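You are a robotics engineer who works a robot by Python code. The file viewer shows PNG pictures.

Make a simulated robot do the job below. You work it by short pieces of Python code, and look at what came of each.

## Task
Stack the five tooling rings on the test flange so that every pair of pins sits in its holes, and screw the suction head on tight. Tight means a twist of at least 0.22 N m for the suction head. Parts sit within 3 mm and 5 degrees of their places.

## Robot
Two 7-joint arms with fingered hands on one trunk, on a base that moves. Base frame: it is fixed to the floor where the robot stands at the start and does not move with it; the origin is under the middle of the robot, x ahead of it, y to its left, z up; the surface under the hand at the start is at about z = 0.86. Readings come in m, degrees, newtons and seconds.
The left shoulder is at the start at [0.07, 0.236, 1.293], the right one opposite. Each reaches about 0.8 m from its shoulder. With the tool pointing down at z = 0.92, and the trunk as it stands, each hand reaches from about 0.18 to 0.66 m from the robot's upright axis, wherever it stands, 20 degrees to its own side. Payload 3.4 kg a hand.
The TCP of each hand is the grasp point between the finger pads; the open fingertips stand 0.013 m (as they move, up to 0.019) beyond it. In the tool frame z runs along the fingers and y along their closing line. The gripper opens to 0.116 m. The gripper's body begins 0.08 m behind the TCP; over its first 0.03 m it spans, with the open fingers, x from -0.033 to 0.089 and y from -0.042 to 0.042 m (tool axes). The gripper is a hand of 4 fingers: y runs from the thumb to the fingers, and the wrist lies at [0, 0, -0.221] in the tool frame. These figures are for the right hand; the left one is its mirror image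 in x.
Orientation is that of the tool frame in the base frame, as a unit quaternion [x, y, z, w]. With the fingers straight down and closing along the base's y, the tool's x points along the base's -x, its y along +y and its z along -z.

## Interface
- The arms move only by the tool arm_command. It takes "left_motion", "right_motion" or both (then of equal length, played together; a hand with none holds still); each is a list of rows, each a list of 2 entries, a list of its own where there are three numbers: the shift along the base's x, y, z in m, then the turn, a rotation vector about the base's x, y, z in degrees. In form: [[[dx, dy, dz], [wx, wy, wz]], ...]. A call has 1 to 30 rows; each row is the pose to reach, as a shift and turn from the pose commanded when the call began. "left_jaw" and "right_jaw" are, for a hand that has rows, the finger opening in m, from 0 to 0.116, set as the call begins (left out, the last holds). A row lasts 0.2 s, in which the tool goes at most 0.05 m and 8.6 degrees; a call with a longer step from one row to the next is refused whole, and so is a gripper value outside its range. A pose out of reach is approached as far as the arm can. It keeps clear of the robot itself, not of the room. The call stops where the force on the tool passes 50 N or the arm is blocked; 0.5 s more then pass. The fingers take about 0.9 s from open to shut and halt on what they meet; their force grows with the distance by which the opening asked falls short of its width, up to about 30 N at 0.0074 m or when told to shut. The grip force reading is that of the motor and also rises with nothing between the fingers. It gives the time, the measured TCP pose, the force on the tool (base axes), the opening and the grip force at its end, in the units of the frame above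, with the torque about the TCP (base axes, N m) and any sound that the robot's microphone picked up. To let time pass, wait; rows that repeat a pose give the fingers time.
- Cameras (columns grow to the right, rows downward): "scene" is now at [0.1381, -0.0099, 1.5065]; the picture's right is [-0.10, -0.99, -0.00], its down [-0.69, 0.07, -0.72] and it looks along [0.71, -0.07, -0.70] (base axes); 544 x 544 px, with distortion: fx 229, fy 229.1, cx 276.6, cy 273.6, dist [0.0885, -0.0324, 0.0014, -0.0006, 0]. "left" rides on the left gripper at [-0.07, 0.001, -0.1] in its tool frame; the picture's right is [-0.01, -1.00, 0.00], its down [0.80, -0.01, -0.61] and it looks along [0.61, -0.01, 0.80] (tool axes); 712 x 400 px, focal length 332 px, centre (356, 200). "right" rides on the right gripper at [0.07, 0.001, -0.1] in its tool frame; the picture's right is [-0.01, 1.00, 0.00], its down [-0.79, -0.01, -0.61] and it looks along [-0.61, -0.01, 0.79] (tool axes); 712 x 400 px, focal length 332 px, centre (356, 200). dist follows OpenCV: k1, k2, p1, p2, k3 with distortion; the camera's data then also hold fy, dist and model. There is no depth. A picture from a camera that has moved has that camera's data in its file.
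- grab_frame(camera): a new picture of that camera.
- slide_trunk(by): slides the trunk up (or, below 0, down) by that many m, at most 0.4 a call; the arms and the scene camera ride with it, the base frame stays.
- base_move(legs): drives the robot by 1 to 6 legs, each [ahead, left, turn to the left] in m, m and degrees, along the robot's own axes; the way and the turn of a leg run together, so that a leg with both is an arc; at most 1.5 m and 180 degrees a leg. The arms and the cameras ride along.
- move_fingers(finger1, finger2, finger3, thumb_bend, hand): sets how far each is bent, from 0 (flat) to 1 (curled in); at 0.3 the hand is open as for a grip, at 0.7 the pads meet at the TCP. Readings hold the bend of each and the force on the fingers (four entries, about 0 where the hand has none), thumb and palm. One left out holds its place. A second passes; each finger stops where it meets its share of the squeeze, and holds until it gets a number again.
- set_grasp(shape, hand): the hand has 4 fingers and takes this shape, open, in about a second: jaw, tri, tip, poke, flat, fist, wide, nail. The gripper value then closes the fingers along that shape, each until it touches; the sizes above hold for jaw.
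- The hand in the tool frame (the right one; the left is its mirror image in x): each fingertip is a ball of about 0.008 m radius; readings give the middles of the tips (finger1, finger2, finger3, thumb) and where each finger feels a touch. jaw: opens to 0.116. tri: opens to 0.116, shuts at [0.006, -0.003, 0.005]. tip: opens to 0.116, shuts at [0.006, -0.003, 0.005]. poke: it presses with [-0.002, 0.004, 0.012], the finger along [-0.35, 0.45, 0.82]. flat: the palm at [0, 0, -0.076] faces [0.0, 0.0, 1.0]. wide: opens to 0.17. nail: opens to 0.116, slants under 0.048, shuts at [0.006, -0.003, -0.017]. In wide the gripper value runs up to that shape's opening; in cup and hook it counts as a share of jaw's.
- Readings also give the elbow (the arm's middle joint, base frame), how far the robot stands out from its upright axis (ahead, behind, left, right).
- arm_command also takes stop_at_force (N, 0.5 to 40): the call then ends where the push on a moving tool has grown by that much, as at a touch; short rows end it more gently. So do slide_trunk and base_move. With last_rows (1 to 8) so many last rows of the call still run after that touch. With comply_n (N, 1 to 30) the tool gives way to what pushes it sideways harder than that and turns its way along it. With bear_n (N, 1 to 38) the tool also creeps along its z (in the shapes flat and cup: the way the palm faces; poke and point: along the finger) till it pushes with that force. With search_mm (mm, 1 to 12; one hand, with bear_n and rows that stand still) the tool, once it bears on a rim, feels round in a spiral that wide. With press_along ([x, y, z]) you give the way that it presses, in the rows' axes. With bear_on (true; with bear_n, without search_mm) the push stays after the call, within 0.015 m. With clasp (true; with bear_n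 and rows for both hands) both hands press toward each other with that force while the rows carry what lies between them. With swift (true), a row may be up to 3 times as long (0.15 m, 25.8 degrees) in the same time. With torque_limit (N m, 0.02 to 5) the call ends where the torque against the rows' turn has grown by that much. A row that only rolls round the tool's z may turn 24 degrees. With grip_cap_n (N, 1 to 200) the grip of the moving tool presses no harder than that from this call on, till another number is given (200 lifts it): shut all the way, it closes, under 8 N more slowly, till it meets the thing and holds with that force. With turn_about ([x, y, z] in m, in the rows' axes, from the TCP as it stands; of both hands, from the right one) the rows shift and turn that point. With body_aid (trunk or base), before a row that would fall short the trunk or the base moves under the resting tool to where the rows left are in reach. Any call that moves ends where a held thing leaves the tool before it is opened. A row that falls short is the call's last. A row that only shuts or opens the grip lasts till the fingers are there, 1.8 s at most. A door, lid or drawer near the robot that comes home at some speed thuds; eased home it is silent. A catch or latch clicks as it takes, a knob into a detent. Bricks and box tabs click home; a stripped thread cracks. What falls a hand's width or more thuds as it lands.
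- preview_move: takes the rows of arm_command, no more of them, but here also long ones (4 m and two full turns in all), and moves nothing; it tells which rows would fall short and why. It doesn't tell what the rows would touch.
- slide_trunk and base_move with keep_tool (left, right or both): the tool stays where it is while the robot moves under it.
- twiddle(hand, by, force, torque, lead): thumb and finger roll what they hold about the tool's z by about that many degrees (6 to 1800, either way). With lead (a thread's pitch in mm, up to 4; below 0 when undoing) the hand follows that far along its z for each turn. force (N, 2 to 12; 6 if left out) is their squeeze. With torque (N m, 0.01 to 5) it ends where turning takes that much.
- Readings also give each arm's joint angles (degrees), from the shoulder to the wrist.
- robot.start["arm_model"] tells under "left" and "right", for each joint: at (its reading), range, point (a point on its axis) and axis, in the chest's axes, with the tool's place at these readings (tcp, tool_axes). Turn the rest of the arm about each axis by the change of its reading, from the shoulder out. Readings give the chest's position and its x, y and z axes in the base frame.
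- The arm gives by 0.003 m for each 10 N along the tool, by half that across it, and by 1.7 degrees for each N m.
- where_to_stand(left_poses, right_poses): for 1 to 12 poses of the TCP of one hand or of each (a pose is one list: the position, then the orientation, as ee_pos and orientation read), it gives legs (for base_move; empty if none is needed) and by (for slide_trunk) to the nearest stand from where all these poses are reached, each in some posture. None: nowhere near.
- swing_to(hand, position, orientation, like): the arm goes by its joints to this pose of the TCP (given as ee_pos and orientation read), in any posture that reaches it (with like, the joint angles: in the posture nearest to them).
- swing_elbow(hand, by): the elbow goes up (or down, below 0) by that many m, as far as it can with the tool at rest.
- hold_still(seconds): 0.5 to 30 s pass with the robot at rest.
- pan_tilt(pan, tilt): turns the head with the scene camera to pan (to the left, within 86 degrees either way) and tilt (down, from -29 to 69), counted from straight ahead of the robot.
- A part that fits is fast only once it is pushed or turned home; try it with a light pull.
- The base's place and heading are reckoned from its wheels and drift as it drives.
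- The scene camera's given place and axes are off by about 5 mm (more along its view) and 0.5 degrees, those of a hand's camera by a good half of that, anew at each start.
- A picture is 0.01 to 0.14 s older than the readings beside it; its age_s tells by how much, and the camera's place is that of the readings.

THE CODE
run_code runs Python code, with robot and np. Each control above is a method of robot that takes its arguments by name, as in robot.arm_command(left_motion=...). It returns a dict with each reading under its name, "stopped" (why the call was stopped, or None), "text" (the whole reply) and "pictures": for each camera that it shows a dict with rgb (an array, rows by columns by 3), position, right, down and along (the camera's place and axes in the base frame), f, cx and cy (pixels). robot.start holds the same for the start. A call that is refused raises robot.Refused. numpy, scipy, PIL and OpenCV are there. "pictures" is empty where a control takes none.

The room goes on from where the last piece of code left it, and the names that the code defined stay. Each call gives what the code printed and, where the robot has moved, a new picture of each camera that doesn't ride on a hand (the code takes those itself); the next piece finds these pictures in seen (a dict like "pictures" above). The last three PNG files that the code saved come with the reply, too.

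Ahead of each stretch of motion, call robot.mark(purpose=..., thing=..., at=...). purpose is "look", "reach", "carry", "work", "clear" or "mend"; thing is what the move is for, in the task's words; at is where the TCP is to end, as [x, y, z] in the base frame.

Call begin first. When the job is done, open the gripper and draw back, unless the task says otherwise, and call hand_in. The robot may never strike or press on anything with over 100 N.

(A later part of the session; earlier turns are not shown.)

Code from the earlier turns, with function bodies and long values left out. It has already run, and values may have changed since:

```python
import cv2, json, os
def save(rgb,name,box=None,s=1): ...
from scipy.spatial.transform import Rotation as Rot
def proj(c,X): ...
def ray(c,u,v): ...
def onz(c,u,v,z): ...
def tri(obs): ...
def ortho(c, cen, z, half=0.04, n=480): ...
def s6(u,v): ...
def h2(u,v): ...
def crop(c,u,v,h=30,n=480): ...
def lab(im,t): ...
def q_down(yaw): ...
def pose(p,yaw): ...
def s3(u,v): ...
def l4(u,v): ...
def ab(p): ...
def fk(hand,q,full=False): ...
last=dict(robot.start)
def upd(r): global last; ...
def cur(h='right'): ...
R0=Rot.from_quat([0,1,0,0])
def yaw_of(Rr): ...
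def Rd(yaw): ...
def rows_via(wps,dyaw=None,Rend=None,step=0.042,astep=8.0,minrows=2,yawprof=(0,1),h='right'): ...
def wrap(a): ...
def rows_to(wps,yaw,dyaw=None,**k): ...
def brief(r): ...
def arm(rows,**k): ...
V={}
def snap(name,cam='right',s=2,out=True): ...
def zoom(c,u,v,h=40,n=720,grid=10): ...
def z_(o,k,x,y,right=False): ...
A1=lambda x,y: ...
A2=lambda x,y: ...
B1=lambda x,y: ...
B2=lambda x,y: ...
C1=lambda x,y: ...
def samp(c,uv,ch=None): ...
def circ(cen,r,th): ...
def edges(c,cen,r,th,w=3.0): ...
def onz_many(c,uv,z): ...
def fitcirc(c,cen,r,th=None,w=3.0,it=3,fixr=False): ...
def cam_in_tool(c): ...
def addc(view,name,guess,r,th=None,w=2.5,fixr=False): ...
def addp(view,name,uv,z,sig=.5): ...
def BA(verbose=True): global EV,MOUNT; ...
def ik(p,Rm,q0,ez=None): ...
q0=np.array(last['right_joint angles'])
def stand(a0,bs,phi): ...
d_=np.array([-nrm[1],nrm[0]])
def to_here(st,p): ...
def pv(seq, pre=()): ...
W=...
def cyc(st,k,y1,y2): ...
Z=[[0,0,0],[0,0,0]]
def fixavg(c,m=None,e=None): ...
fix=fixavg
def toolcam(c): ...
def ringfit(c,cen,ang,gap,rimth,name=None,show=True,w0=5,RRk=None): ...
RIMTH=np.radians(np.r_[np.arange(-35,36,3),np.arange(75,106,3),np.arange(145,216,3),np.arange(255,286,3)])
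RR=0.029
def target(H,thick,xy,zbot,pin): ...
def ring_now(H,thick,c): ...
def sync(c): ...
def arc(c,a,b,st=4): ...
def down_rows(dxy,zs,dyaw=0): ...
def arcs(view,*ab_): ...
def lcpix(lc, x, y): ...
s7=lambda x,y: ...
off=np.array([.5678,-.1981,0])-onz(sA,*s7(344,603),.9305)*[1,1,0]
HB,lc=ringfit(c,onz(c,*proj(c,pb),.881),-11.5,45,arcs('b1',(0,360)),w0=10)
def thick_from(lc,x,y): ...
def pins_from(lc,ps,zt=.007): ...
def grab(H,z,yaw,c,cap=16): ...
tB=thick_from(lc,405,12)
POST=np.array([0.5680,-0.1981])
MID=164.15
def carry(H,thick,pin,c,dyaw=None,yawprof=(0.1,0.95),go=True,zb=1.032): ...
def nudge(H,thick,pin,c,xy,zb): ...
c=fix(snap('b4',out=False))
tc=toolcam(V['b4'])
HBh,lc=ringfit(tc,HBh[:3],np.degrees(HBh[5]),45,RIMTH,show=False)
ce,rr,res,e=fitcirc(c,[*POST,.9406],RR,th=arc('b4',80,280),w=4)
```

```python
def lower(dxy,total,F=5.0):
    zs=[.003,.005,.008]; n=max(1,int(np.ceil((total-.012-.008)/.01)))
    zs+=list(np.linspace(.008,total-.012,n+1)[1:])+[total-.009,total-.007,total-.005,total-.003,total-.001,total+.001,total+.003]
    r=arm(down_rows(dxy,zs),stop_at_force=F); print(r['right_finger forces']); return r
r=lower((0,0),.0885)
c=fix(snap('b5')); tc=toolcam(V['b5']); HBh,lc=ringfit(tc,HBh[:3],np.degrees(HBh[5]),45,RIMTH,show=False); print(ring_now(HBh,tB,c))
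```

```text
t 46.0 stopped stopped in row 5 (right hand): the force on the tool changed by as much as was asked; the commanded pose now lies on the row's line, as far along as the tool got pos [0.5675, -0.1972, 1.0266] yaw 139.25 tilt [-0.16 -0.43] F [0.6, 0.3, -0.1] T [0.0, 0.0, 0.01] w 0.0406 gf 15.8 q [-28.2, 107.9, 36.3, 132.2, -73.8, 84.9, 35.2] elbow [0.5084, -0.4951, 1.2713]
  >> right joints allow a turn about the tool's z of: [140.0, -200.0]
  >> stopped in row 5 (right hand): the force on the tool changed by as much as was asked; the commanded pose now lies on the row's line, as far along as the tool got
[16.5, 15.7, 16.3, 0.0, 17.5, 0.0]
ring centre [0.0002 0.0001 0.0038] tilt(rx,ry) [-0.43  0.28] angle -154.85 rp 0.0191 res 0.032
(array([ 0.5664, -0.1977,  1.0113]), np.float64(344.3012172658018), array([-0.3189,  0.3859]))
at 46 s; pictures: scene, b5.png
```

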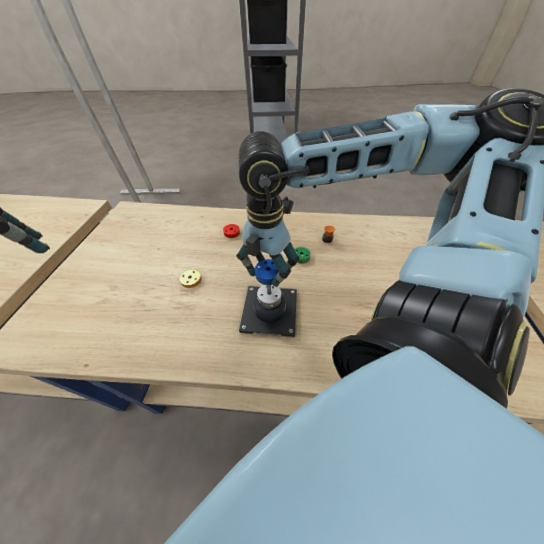

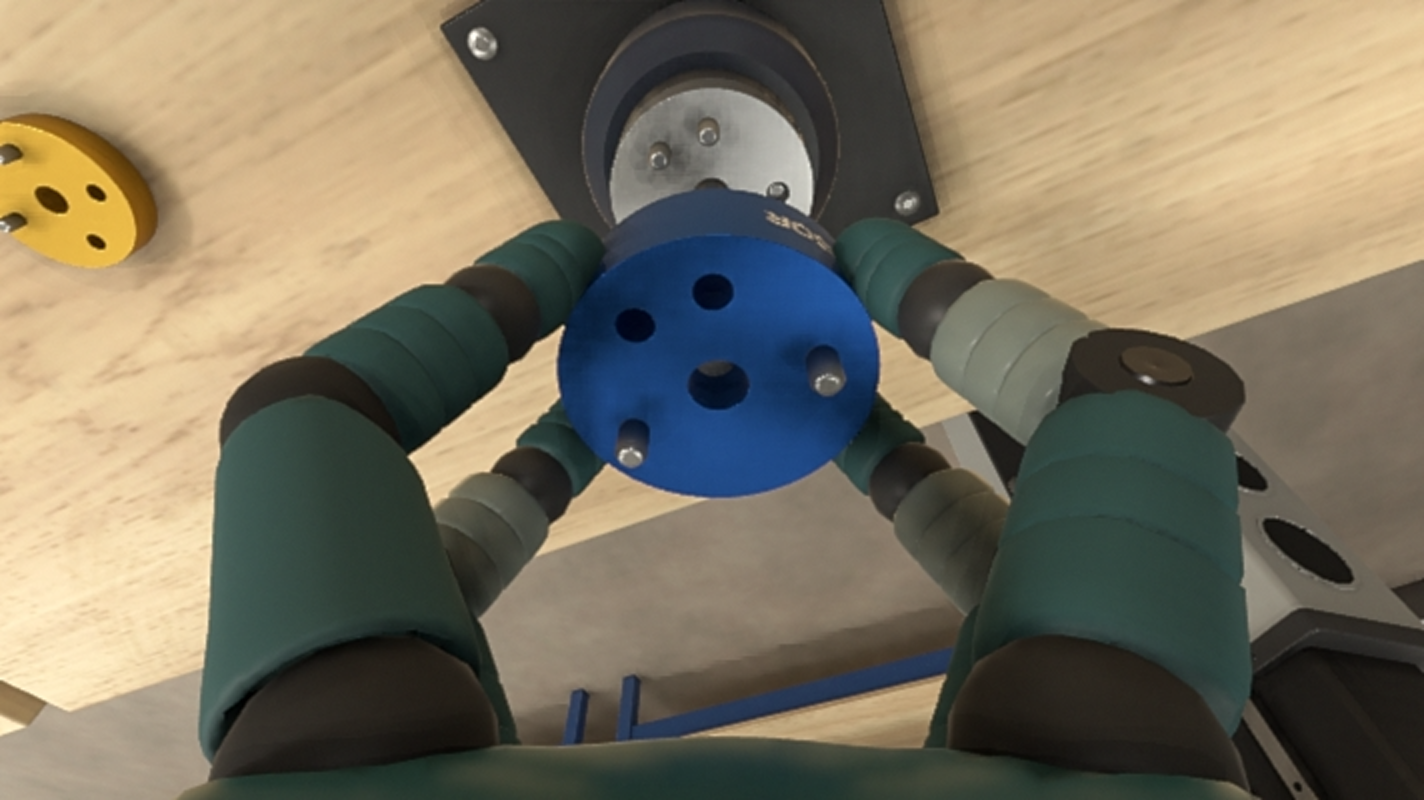

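```python
ce,rr,res,e=fitcirc(c,[*POST,.9406],RR,th=arc('b5',90,270),w=5,fixr=False); print('grey top',ce,rr,res)
pn=ring_now(HBh,tB,c)[0]; d=ce[:2]-pn[:2]; print(d)
dd=(d+(POST-pn[:2]))/2; print(dd)
total=pn[2]-.9406
zs=[0.0005,.003]+list(np.linspace(.003,total-.012,7)[1:])+[total-.009,total-.007,total-.005,total-.003,total-.001,total+.001,total+.003]
r=arm(down_rows(dd,zs),stop_at_force=7.0); print(r['right_finger forces'])
c=fix(snap('b6')); tc=toolcam(V['b6']); HBh,lc=ringfit(tc,HBh[:3],np.degrees(HBh[5]),45,RIMTH,show=False); print(ring_now(HBh,tB,c))
```

```text
grey top [ 0.5678 -0.198   0.9406] 0.02912235071147558 0.03847517136092854
[ 0.0014 -0.0003]
[ 0.0015 -0.0004]
t 51.0 stopped stopped in row 15 (right hand): the force on the tool changed by as much as was asked; the commanded pose now lies on the row's line, as far along as the tool got pos [0.5681, -0.1968, 0.9569] yaw 139.25 tilt [-0.12 -0.32] F [-0.9, -0.3, 0.7] T [0.08, -0.04, 0.0] w 0.0408 gf 15.4 q [-36.3, 109.4, 29.6, 132.9, -84.0, 73.8, 36.9] elbow [0.5174, -0.4847, 1.262]
  >> right joints allow a turn about the tool's z of: [150.0, -210.0]
  >> stopped in row 15 (right hand): the force on the tool changed by as much as was asked; the commanded pose now lies on the row's line, as far along as the tool got
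[17.2, 16.2, 17.4, 0.1, 15.3, 0.0]
ring centre [ 0.0001 -0.0001  0.0038] tilt(rx,ry) [-0.33  0.  ] angle -154.61 rp 0.0191 res 0.058
(array([ 0.5672, -0.1969,  0.9413]), np.float64(344.5930615696887), array([-0.103 ,  0.0398]))
at 51 s; pictures: scene, b6.png
```

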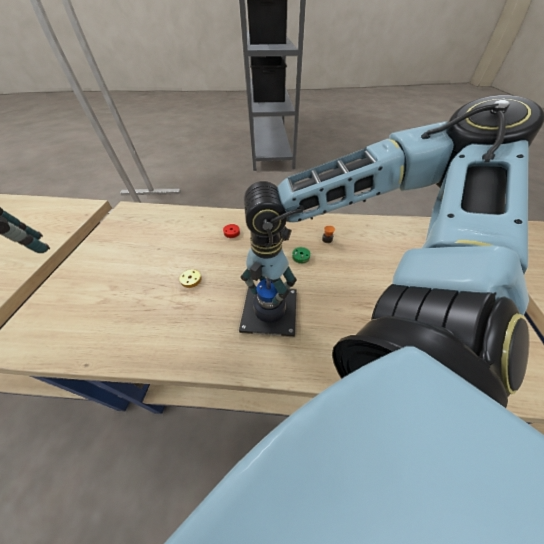

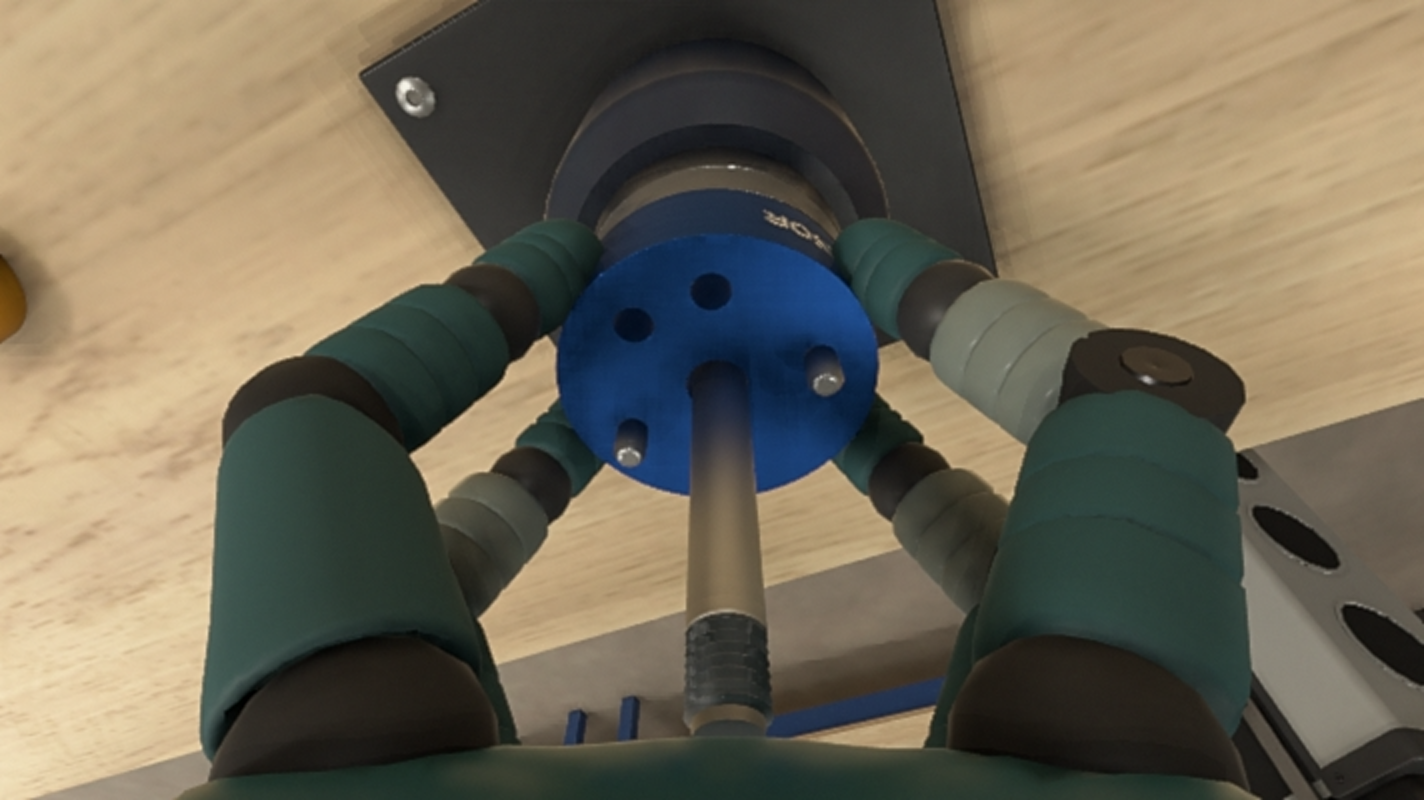

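```python
def leave(c,goal,yaw,dyaw=None,thing='',nxt='',at=None,jaw=.076,rel=True,yawprof=(.25,.95),ztop=1.045):
    sync(c); p0=cur()[0]; goal=np.array(goal,float); u=(goal-p0)*[1,1,0]; Lh=np.linalg.norm(u); u/=Lh
    mid=p0+u*Lh*.55; mid[2]=max(1.035,goal[2]+.01)
    wps=[np.r_[p0[:2],max(ztop-.04,p0[2]+.01)],np.r_[(p0+u*.014)[:2],ztop],mid,goal-u*.014+[0,0,.03 if goal[2]<1 else .003],goal]
    rows=rows_to(wps,yaw,dyaw,yawprof=yawprof)
    pr=robot.preview_move(right_motion=rows+[[[*rows[-1][0][:2],rows[-1][0][2]-(goal[2]-.873)],rows[-1][1]]])['text'].split('\n')[0]; print(len(rows),pr); assert pr.startswith('every')
    if rel:
        robot.mark(purpose='clear',thing=thing,at=[float(p0[0]),float(p0[1]),ztop]); arm([Z],right_jaw=jaw)
    robot.mark(purpose='reach',thing=nxt,at=at)
    return arm(rows)
r=leave(c,[.7447,-.335,.935],175,thing='blue tooling ring',nxt='green tooling ring',at=[.745,-.335,.876])
c=fix(snap('g1')); print(c['T'])
HN,lc=ringfit(c,[.7447,-.335,.877],-45,165,arcs('g1',(0,360)),w0=10)
sA=snap('sA4','scene',out=False); save(sA['rgb'],'b.png',(220,210,380,350),7)
```

```text
12 every row is in reach
t 52.2 stopped None pos [0.5695, -0.197, 0.9557] yaw 139.25 tilt [-0.27 -0.39] F [-0.5, 0.5, -0.7] T [0.0, 0.02, 0.0] w 0.077 gf 0.1 q [-36.5, 109.6, 29.6, 132.8, -84.0, 73.7, 36.9] elbow [0.5175, -0.485, 1.2643]
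  >> right joints allow a turn about the tool's z of: [150.0, -210.0]
t 55.2 stopped None pos [0.7463, -0.3354, 0.935] yaw 174.84 tilt [ 0.22 -0.12] F [0.2, 0.3, -0.2] T [-0.02, 0.0, -0.04] w 0.0768 gf 0.1 q [-36.8, 99.6, 24.6, 94.7, -83.5, 76.8, -42.6] elbow [0.5053, -0.5128, 1.2199]
  >> right joints allow a turn about the tool's z of: [220.0, -130.0]
[ 0.7457 -0.3362  0.935 ]
ring centre [ 0.7455 -0.3355  0.8757] tilt(rx,ry) [0.25 0.41] angle -45.87 rp 0.0191 res 0.073
at 55 s; pictures: scene, g1.png, fit.png, b.png
```

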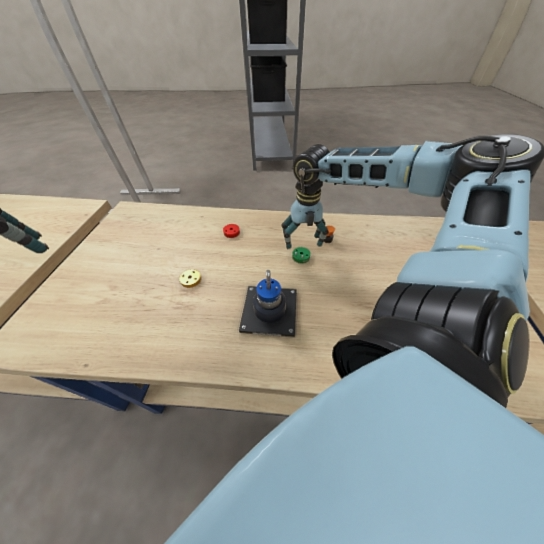

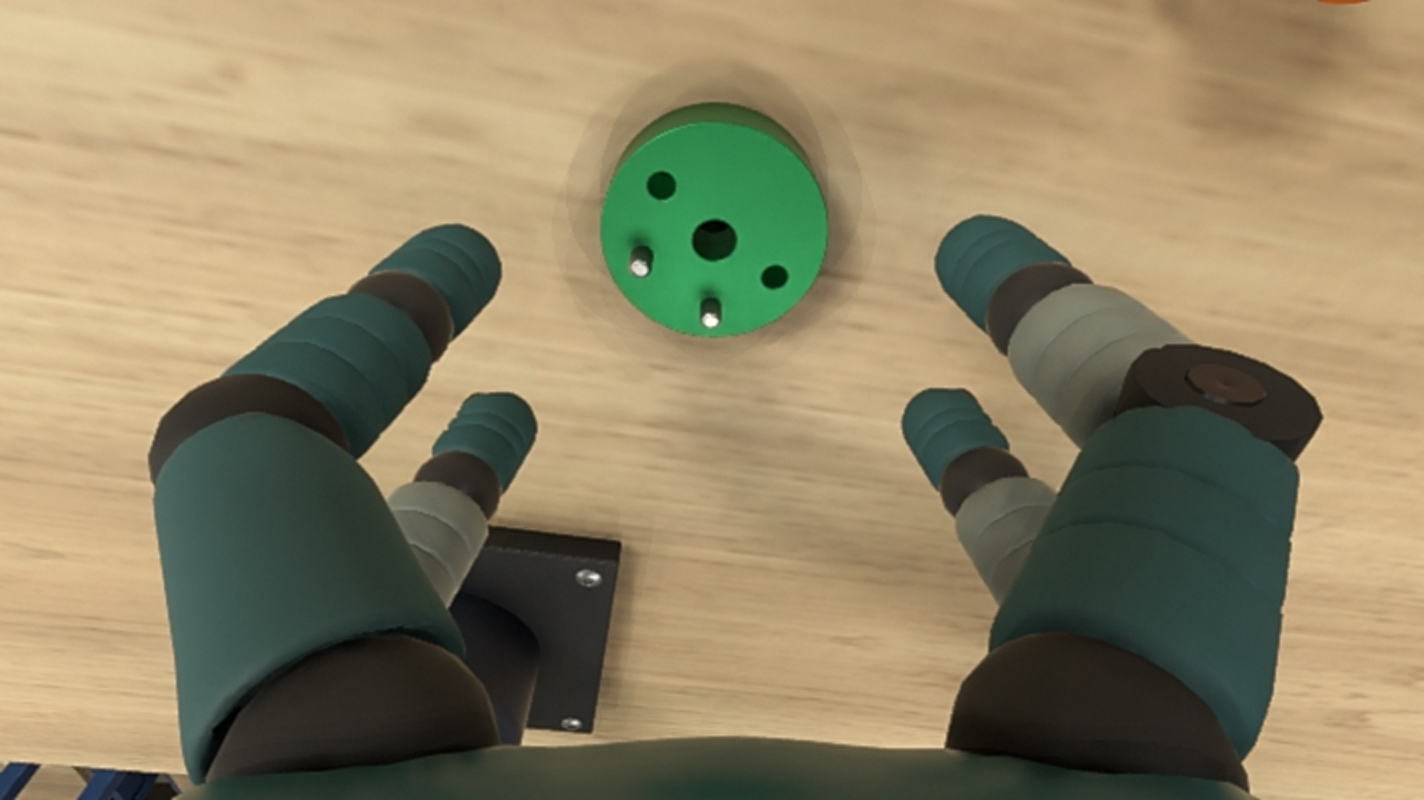

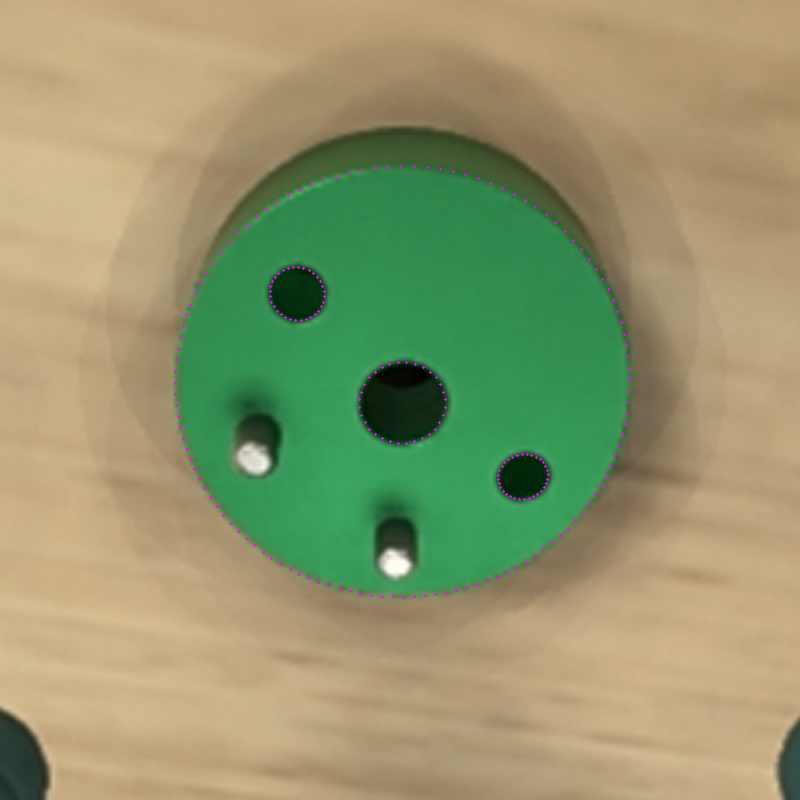

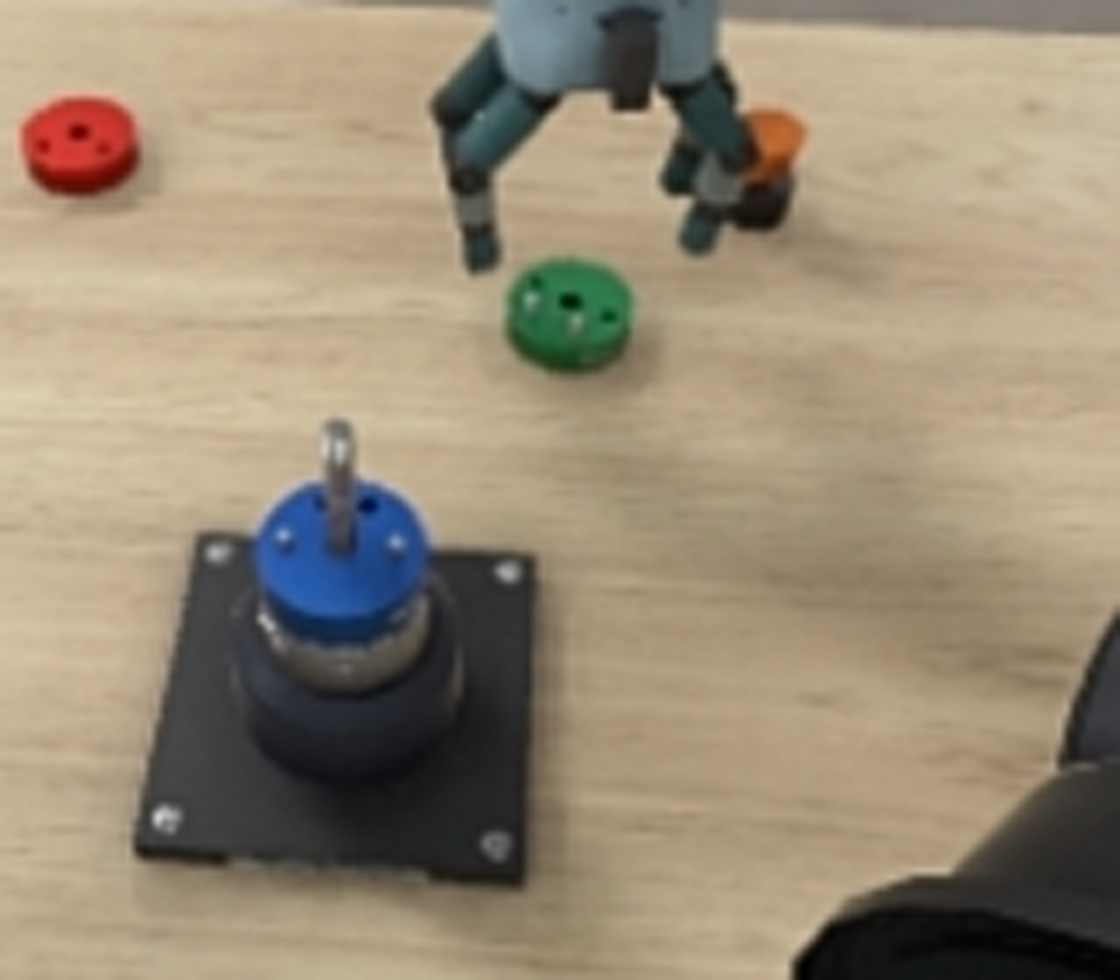

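```python
print('thick',thick_from(lc,402,127)); pins_from(lc,[(253,456),(395,561)],.0075)
r=grab(HN,.876,175,c); c=fix(snap('g2',out=False))
tc=toolcam(V['g2']); HNh,lc=ringfit(tc,[0,0,.001],-45.9-175,165,RIMTH,w0=8)
```

```text
thick 0.018300000000000035
[(np.float64(0.0191), np.float64(95.6)), (np.float64(0.0189), np.float64(171.6))]
every row is in reach
t 56.6 stopped None pos [0.7457, -0.3342, 0.8751] yaw 174.84 tilt [ 0.1  -0.23] F [0.0, -0.5, -0.2] T [0.01, 0.0, 0.0] w 0.0768 gf 0.1 q [-47.5, 104.7, 22.4, 92.1, -80.4, 63.8, -42.9] elbow [0.5186, -0.4965, 1.2273]
  >> right joints allow a turn about the tool's z of: [220.0, -130.0]
t 59.2 stopped None pos [0.7461, -0.3339, 0.8749] yaw 174.84 tilt [ 0.22 -0.12] F [0.3, -0.6, -0.2] T [-0.04, 0.01, 0.0] w 0.0404 gf 16.1 q [-47.6, 104.7, 22.4, 92.1, -80.5, 63.7, -42.8] elbow [0.5186, -0.4965, 1.2273]
  >> right joints allow a turn about the tool's z of: [220.0, -130.0]
[15.4, 16.0, 14.1, 0.0, 16.0, 0.1] [[0.0188, 0.0277, 0.0059], [-0.0189, 0.0293, 0.005], [-0.0189, -0.0275, 0.0048], [0.0192, -0.0273, 0.0042]] [[0.0157, 0.0242, 0.0048], [-0.0158, 0.0236, 0.0037], [-0.017, -0.0229, 0.0042], [0.0168, -0.023, 0.0043]]
ring centre [0.0003 0.0008 0.0014] tilt(rx,ry) [-0.9  -0.13] angle -222.19 rp 0.0192 res 0.076
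at 59 s; pictures: scene, fit.png
```

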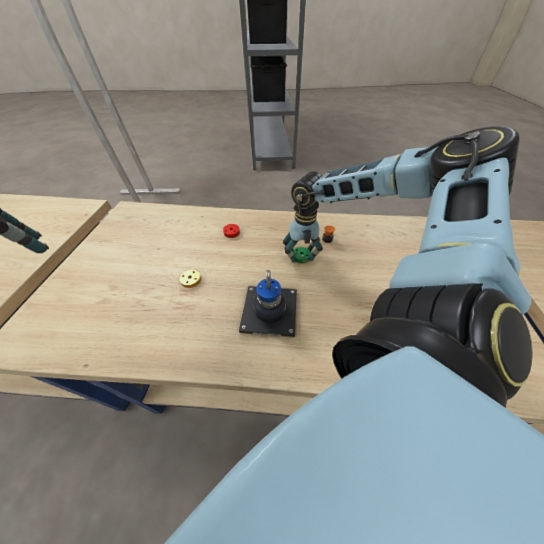

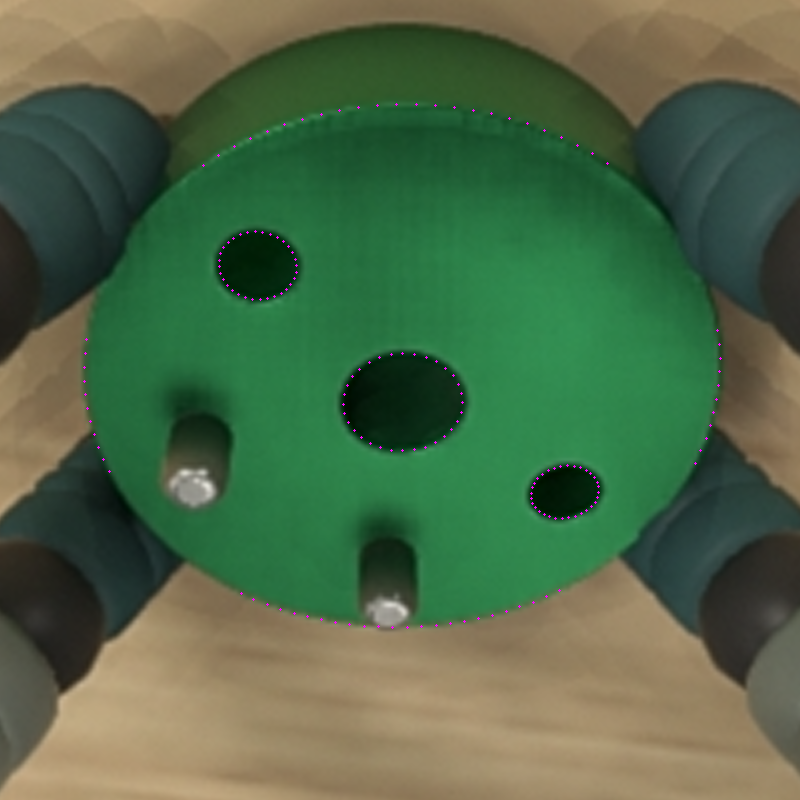

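```python
tN=thick_from(lc,402,23); print(tN)
def level_in_hand(H,c):
    Hh=Rot.from_matrix(c['Rt'])*R0.inv(); n=Hh.inv().apply([0,0,1]); H=H.copy(); H[3],H[4]=-n[1],n[0]; return H
HNh=level_in_hand(HNh,c); tiltN=HNh[3:5].copy(); print(np.degrees(tiltN)); tN=.017
robot.mark(purpose='carry',thing='green tooling ring',at=[0.568,-0.198,0.976])
r=carry(HNh,tN,MID+.2,c,dyaw=-148,yawprof=(.06,.97))
c=fix(snap('g3')); tc=toolcam(V['g3']); HNh,lc=ringfit(tc,HNh[:3],np.degrees(HNh[5]),165,RIMTH); print(ring_now(HNh,tN,c))
ce,rr,res,e=fitcirc(c,[*POST,.9598],RR,th=arc('g3',100,260),w=5); print('blue top',ce,rr,res)
```

```text
0.018000000000000033
[-0.2304  0.0044]
23 -148.30655880254426 [ 0.5681 -0.1989  1.0476] every row is in reach
t 65.4 stopped None pos [0.5689, -0.1978, 1.0471] yaw 27.07 tilt [0. 0.] F [0.4, -0.4, -0.8] T [0.01, 0.02, 0.0] w 0.0404 gf 15.8 q [-20.6, 109.8, 32.3, 131.0, -69.4, 85.5, 145.6] elbow [0.5018, -0.4969, 1.2845]
  >> right joints allow a turn about the tool's z of: [40.0, -320.0]
ring centre [0.0002 0.0007 0.0019] tilt(rx,ry) [-0.49  0.44] angle -222.45 rp 0.0191 res 0.044
(array([ 0.5696, -0.1972,  1.0332]), np.float64(164.50971812036062), array([0.0692, 0.7024]))
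blue top [ 0.564  -0.1986  0.9598] 0.02729260482200775 0.2896567290085108
at 65 s; pictures: scene, g3.png, fit.png
```

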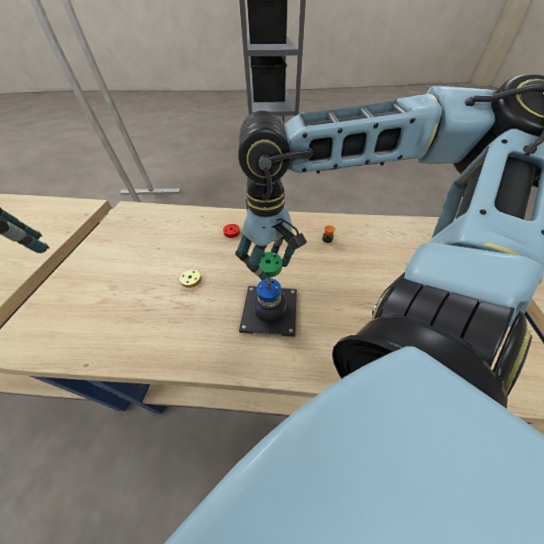

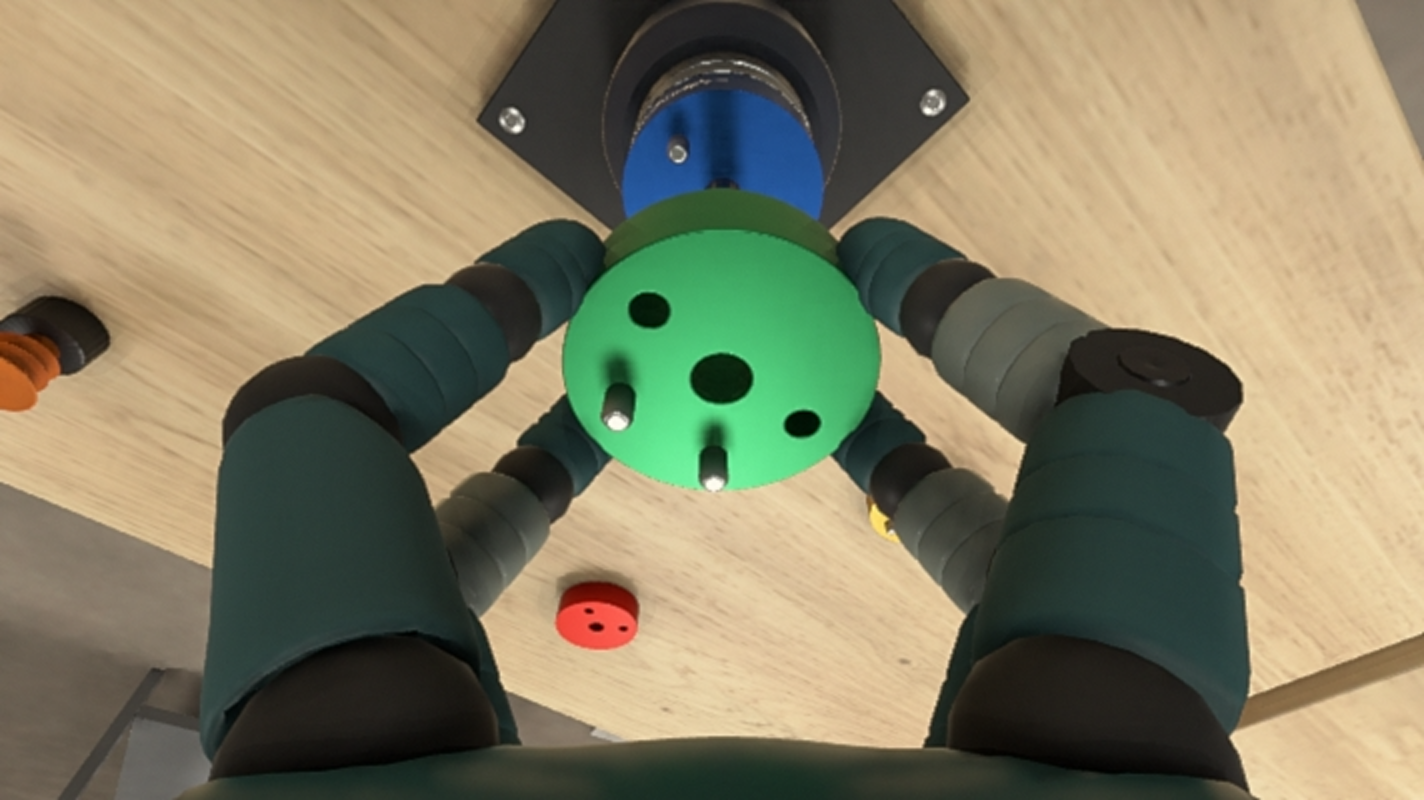

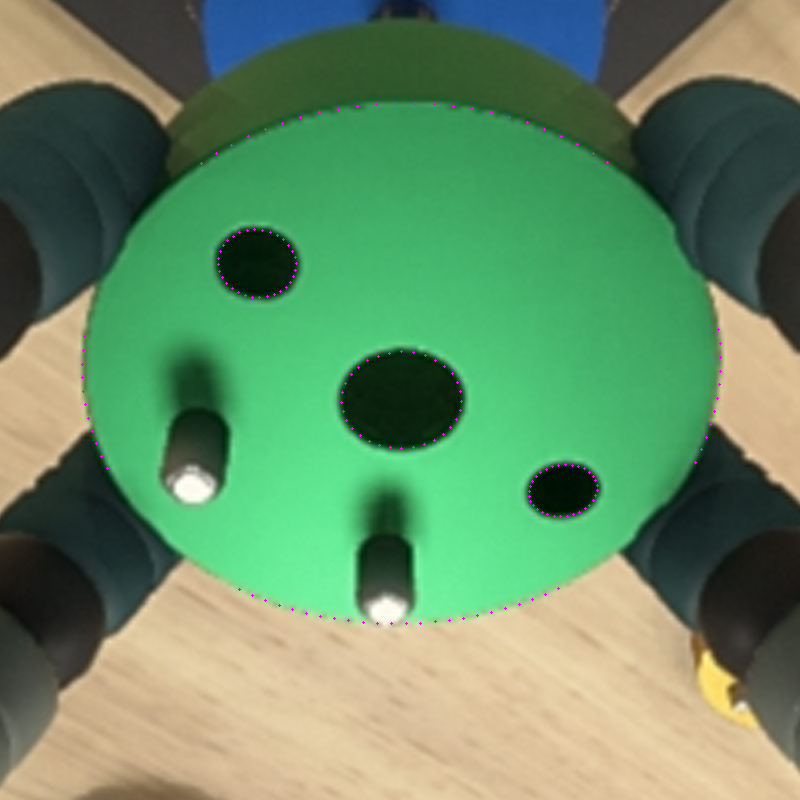

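```python
def chan(c,w):
    im=c['rgb'].astype(float)@np.array(w,float); return dict(c,rgb=np.dstack([im]*3))
def screw(c,uv,z=.8722):
    ce,rr,res,e=fitcirc(c,onz(c,*uv,z),.0045,w=2.5); return ce
def stacktop(view,z,w,a=(100,260)):
    c=fix(V[view]); ce,rr,res,e=fitcirc(chan(c,w),[*POST,z],RR,th=arc(view,*a,3),w=4); print('stack top',ce,round(rr,5),round(res,3)); return ce
ce=stacktop('g3',.9598,[-1,0,1])
a=screw(c,h2(512,120)); b=screw(c,h2(932,102)); print(a,b,(a+b)/2,np.linalg.norm(a-b))
for vv,pp in [('b3',((503,37),(902,188))),('b5',((482,43),(907,203))),('a2',((507,12),(899,193)))]:
    cc=fix(V[vv]); a=screw(cc,h2(*pp[0])); b=screw(cc,h2(*pp[1])); print(vv,(a+b)/2,np.linalg.norm(a-b))
q=onz(c,*h2(678,154),.9598+.0075)-ce; print(np.linalg.norm(q[:2]),np.degrees(np.arctan2(q[1],q[0]))%360-82.5)
im=zoom(c,360,75,55,880).copy()
for q in proj(c,circ(ce,RR,np.linspace(0,6.28,90))): cv2.circle(im,(int((q[0]-305)*8),int((q[1]-20)*8)),1,(255,0,255),-1)
save(im,'a.png')
```

```text
stack top [ 0.5689 -0.1961  0.9598] 0.02915 0.02
[ 0.6078 -0.2694  0.8722] [ 0.5275 -0.124   0.8722] [ 0.5677 -0.1967  0.8722] 0.16614648233072715
b3 [ 0.5691 -0.1979  0.8722] 0.16469336295260803
b5 [ 0.5687 -0.1981  0.8722] 0.16445905525664542
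a2 [ 0.5695 -0.1978  0.8722] 0.16448648854107675
0.01892152447062129 163.97634151607093
zoom origin 305 20 scale 8.0
at 65 s; pictures: a.png
```

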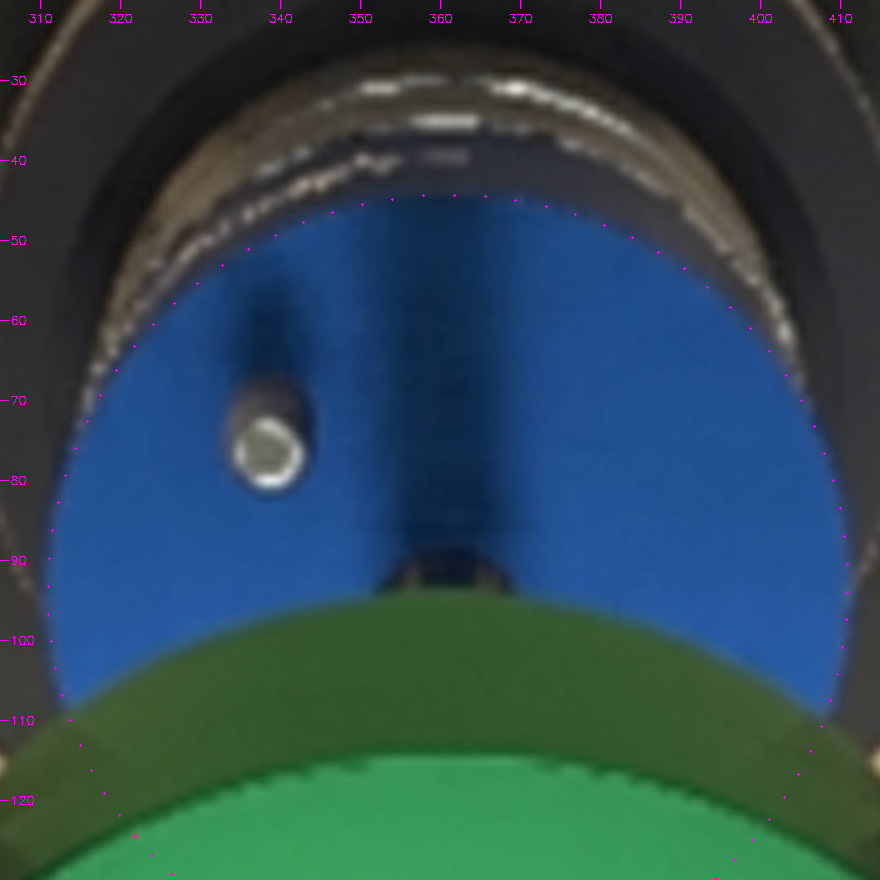

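```python
def lower(dxy,total,F=7.0,dyaw=0,gap=.008):
    zs=[.002,gap-.002,gap+.001,gap+.004]; a=zs[-1]; n=max(1,int(np.ceil((total-.012-a)/.01)))
    if total-.012>a+.002: zs+=list(np.linspace(a,total-.012,n+1)[1:])
    zs+=[z for z in [total-.009,total-.007,total-.005,total-.003,total-.001,total+.001,total+.003] if z>a]
    r=arm(down_rows(dxy,zs,dyaw),stop_at_force=F); print(r['right_finger forces']); return r
r=lower((-.0004,.0006),1.0325-.9598,dyaw=-.2)
c=fix(snap('g4')); tc=toolcam(V['g4']); HNh,lc=ringfit(tc,HNh[:3],np.degrees(HNh[5]),165,RIMTH,show=False); print(ring_now(HNh,.018,c))
```

```text
t 70.4 stopped stopped in row 16 (right hand): the force on the tool changed by as much as was asked; the commanded pose now lies on the row's line, as far along as the tool got pos [0.5696, -0.1974, 0.9746] yaw 26.35 tilt [-0.11 -0.03] F [-0.4, 0.5, 0.1] T [0.01, -0.02, 0.0] w 0.0403 gf 15.8 q [-29.9, 109.7, 27.3, 133.4, -80.2, 75.5, 148.6] elbow [0.5116, -0.4883, 1.2709]
  >> right joints allow a turn about the tool's z of: [40.0, -320.0]
  >> stopped in row 16 (right hand): the force on the tool changed by as much as was asked; the commanded pose now lies on the row's line, as far along as the tool got
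[17.3, 17.9, 16.7, 0.1, 17.9, 0.1]
ring centre [0.0002 0.0002 0.002 ] tilt(rx,ry) [-0.04  0.17] angle -222.69 rp 0.0191 res 0.059
(array([ 0.5688, -0.1967,  0.9592]), np.float64(163.79903040965476), array([0.0873, 0.0736]))
at 70 s; pictures: scene, g4.png
```

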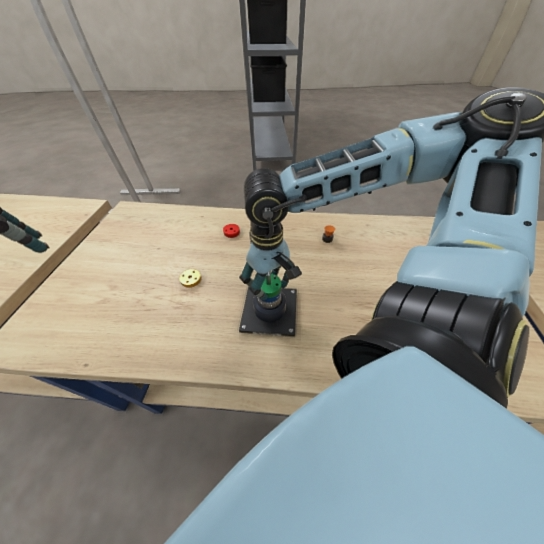

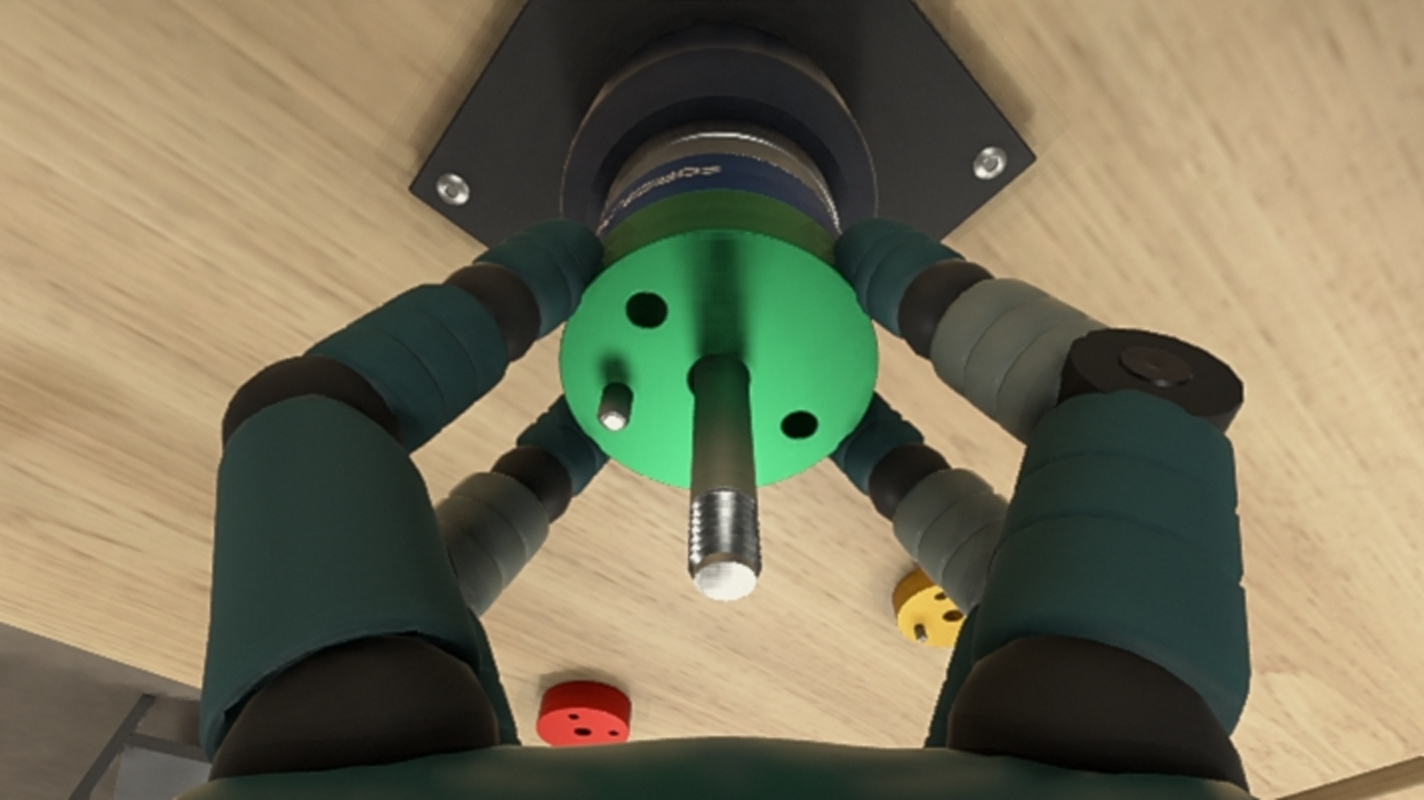

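```python
sA=V['sA4']
pr_=onz(sA,*s7(79,132),.877)+off; print('red',pr_,tri([(fix(V['g3']),*h2(596,627)),(fix(V['g4']),*h2(583,732))]),onz(fix(V['g3']),*h2(596,627),.877),onz(fix(V['g4']),*h2(583,732),.877))
print('yellow',onz(fix(V['b3']),*h2(98,184),.8745))
W.update(fl=(0.568,-0.197),yellow=(0.717,0.0105),red=(0.907,-0.123),head=(0.78,-0.437))
here=np.array(last['robot x, y, heading']); print(here)
for db in [.30,.34,.38]:
    st=np.r_[here[:2]+db*d_,here[2]]
    s0=[(st,(*W['yellow'],1.05),-7),(st,(*W['yellow'],.873),-7),(st,(*W['yellow'],1.05),20),(st,(*W['fl'],1.05),135),(st,(*W['fl'],.985),135),(st,(*W['fl'],1.05),135)]
    print(db,pv(s0+cyc(st,'red',135,135)[:-2]+[(st,(*W['fl'],1.0),135)],[(0,0,.07)]))
    for k,z in [('yellow',.875),('fl',1.05),('fl',.99),('red',.875)]:
        out=[]
        for ez in [.1,.05,0]:
            p=Rot.from_euler('z',-st[2],degrees=True).apply(np.r_[np.array(W[k])-st[:2],0])+[0,0,z-1.193]
            q,e,el=ik(p,Rd(90).as_matrix(),q0,ez); out.append((ez,q.round(0).astype(int).tolist(),round(e)))
        print('   ',k,z,out)
```

```text
red [ 0.9108 -0.124   0.877 ] (array([ 0.9146, -0.1188,  0.8752]), [array([0.2, 0. ]), array([-0.2, -0. ])]) [ 0.9119 -0.1198  0.877 ] [ 0.9108 -0.1195  0.877 ]
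yellow [0.7179 0.0105 0.8745]
[ 0.1243 -0.1616 33.7   ]
0.3 right hand would fall short: row 5, 6, 7, 11, 12 (row 5: joint 2, 6 at its end (1 is at the shoulder); short by 0.012 m and 4.0 degrees; another posture of the arm reaches the last pose; with body_aid the robot looks for a place from which the rows are in reach)
    yellow 0.875 [(0.1, [-26, 118, -5, 120, -82, 49, 33], 0), (0.05, [-24, 104, -1, 120, -91, 61, 33], 0), (0, [-35, 92, 15, 120, -98, 72, 32], 0)]
    fl 1.05 [(0.1, [69, 161, -68, 140, -66, 84, -18], 0), (0.05, [80, 156, -70, 140, -72, 94, -14], 0), (0, [92, 153, -72, 140, -76, 104, -11], 0)]
    fl 0.99 [(0.1, [67, 158, -81, 143, -77, 73, -15], 0), (0.05, [79, 157, -83, 143, -82, 83, -14], 0), (0, [90, 156, -86, 143, -87, 93, -13], 0)]
    red 0.875 [(0.1, [-62, 140, -19, 61, 0, 51, -44], 0), (0.05, [-60, 121, 10, 60, -43, 57, -24], 0), (0, [-82, 107, 58, 60, -75, 70, -16], 0)]
0.34 right hand would fall short: row 5, 6, 7, 11, 12 (row 5: joint 2, 6 at its end (1 is at the shoulder); short by 0.04 m and 17.0 degrees; another posture of the arm reaches the last pose; with body_aid the robot looks for a place from which the rows are in reach)
    yellow 0.875 [(0.1, [-10, 115, -24, 123, -85, 49, 28], 0), (0.05, [11, 103, -37, 123, -93, 61, 29], 0), (0, [75, 98, -95, 123, -100, 72, 27], 0)]
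    fl 1.05 [(0.1, [69, 165, -72, 136, -67, 84, -27], 0), (0.05, [80, 161, -72, 136, -73, 94, -23], 0), (0, [92, 158, -73, 136, -78, 104, -21], 0)]
    fl 0.99 [(0.1, [67, 163, -84, 139, -76, 73, -25], 0), (0.05, [79, 162, -85, 139, -82, 83, -23], 0), (0, [90, 161, -86, 139, -87, 93, -22], 0)]
    red 0.875 [(0.1, [-59, 136, -23, 62, 0, 50, -48], 0), (0.05, [-54, 116, 6, 62, -46, 57, -27], 0), (0, [-79, 102, 55, 62, -76, 70, -20], 0)]
0.38 right hand would fall short: row 5, 6, 7, 8, 11, 12 (row 5: joint 2, 6 at its end (1 is at the shoulder); short by 0.068 m and 30.0 degrees; another posture of the arm reaches the last pose; with body_aid the robot looks for a place from which the rows are in reach)
    yellow 0.875 [(0.1, [9, 115, -44, 126, -87, 49, 23], 0), (0.05, [40, 107, -67, 126, -94, 61, 23], 0), (0, [83, 106, -103, 126, -100, 72, 21], 0)]
    fl 1.05 [(0.1, [69, 167, -76, 131, -68, 84, -35], 0), (0.05, [80, 164, -74, 131, -75, 94, -32], 0), (0, [92, 161, -74, 131, -80, 104, -30], 0)]
    fl 0.99 [(0.1, [67, 165, -87, 133, -76, 73, -34], 0), (0.05, [79, 165, -87, 133, -82, 83, -32], 0), (0, [90, 164, -86, 133, -88, 93, -31], 0)]
    red 0.875 [(0.1, [-57, 133, -26, 62, 0, 50, -53], 0), (0.05, [-48, 113, -1, 62, -46, 57, -32], 0), (0, [-73, 98, 49, 62, -76, 70, -24], 0)]
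at 70 s; pictures: scene
```

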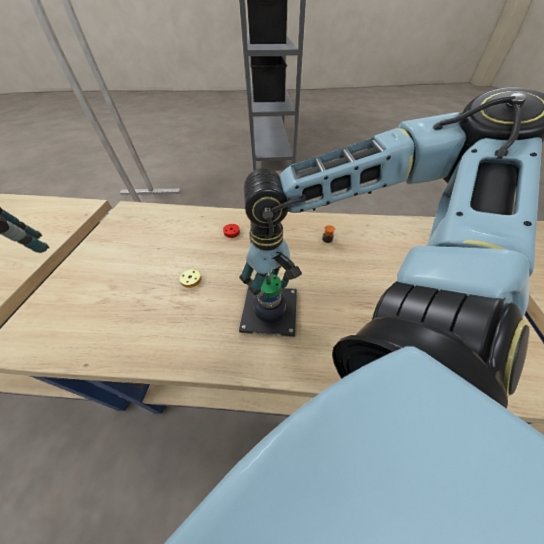

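```python
for phi in [32,36,40,44]:
    for bs in [.06,.10,.14]:
        st=stand(.168,bs,phi); st[:2]+=[0,-.006]
        y=27-33.7
        s0=[(st,(*W['yellow'],1.05),y),(st,(*W['yellow'],.873),y),(st,(*W['yellow'],1.05),20),(st,(*W['fl'],1.05),y+142),(st,(*W['fl'],.985),y+142),(st,(*W['fl'],1.05),y+142)]
        print(phi,bs,pv(s0+cyc(st,'red',y+142,y+142)[:-2]+[(st,(*W['fl'],1.0),y+142)],[(0,0,.07)])[:130])
```

```text
32 0.06 right hand would fall short: row 9, 10 (row 9: joint 1, 2 at its end (1 is at the shoulder); short by 0.091 m and 0.0 degrees; ano
32 0.1 every row is in reach
32 0.14 every row is in reach
36 0.06 every row is in reach
36 0.1 every row is in reach
36 0.14 every row is in reach
40 0.06 every row is in reach
40 0.1 every row is in reach
40 0.14 right hand would fall short: row 6 (row 6: joint 2 at its end (1 is at the shoulder); short by 0.012 m and 0.0 degrees; another po
44 0.06 every row is in reach
44 0.1 right hand would fall short: row 6, 12 (row 6: joint 2, 6 at its end (1 is at the shoulder); short by 0.03 m and 0.0 degrees; anot
44 0.14 right hand would fall short: row 5, 6, 7, 11, 12 (row 5: joint 2, 6 at its end (1 is at the shoulder); short by 0.008 m and 3.0 de
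at 70 s; pictures: scene
```

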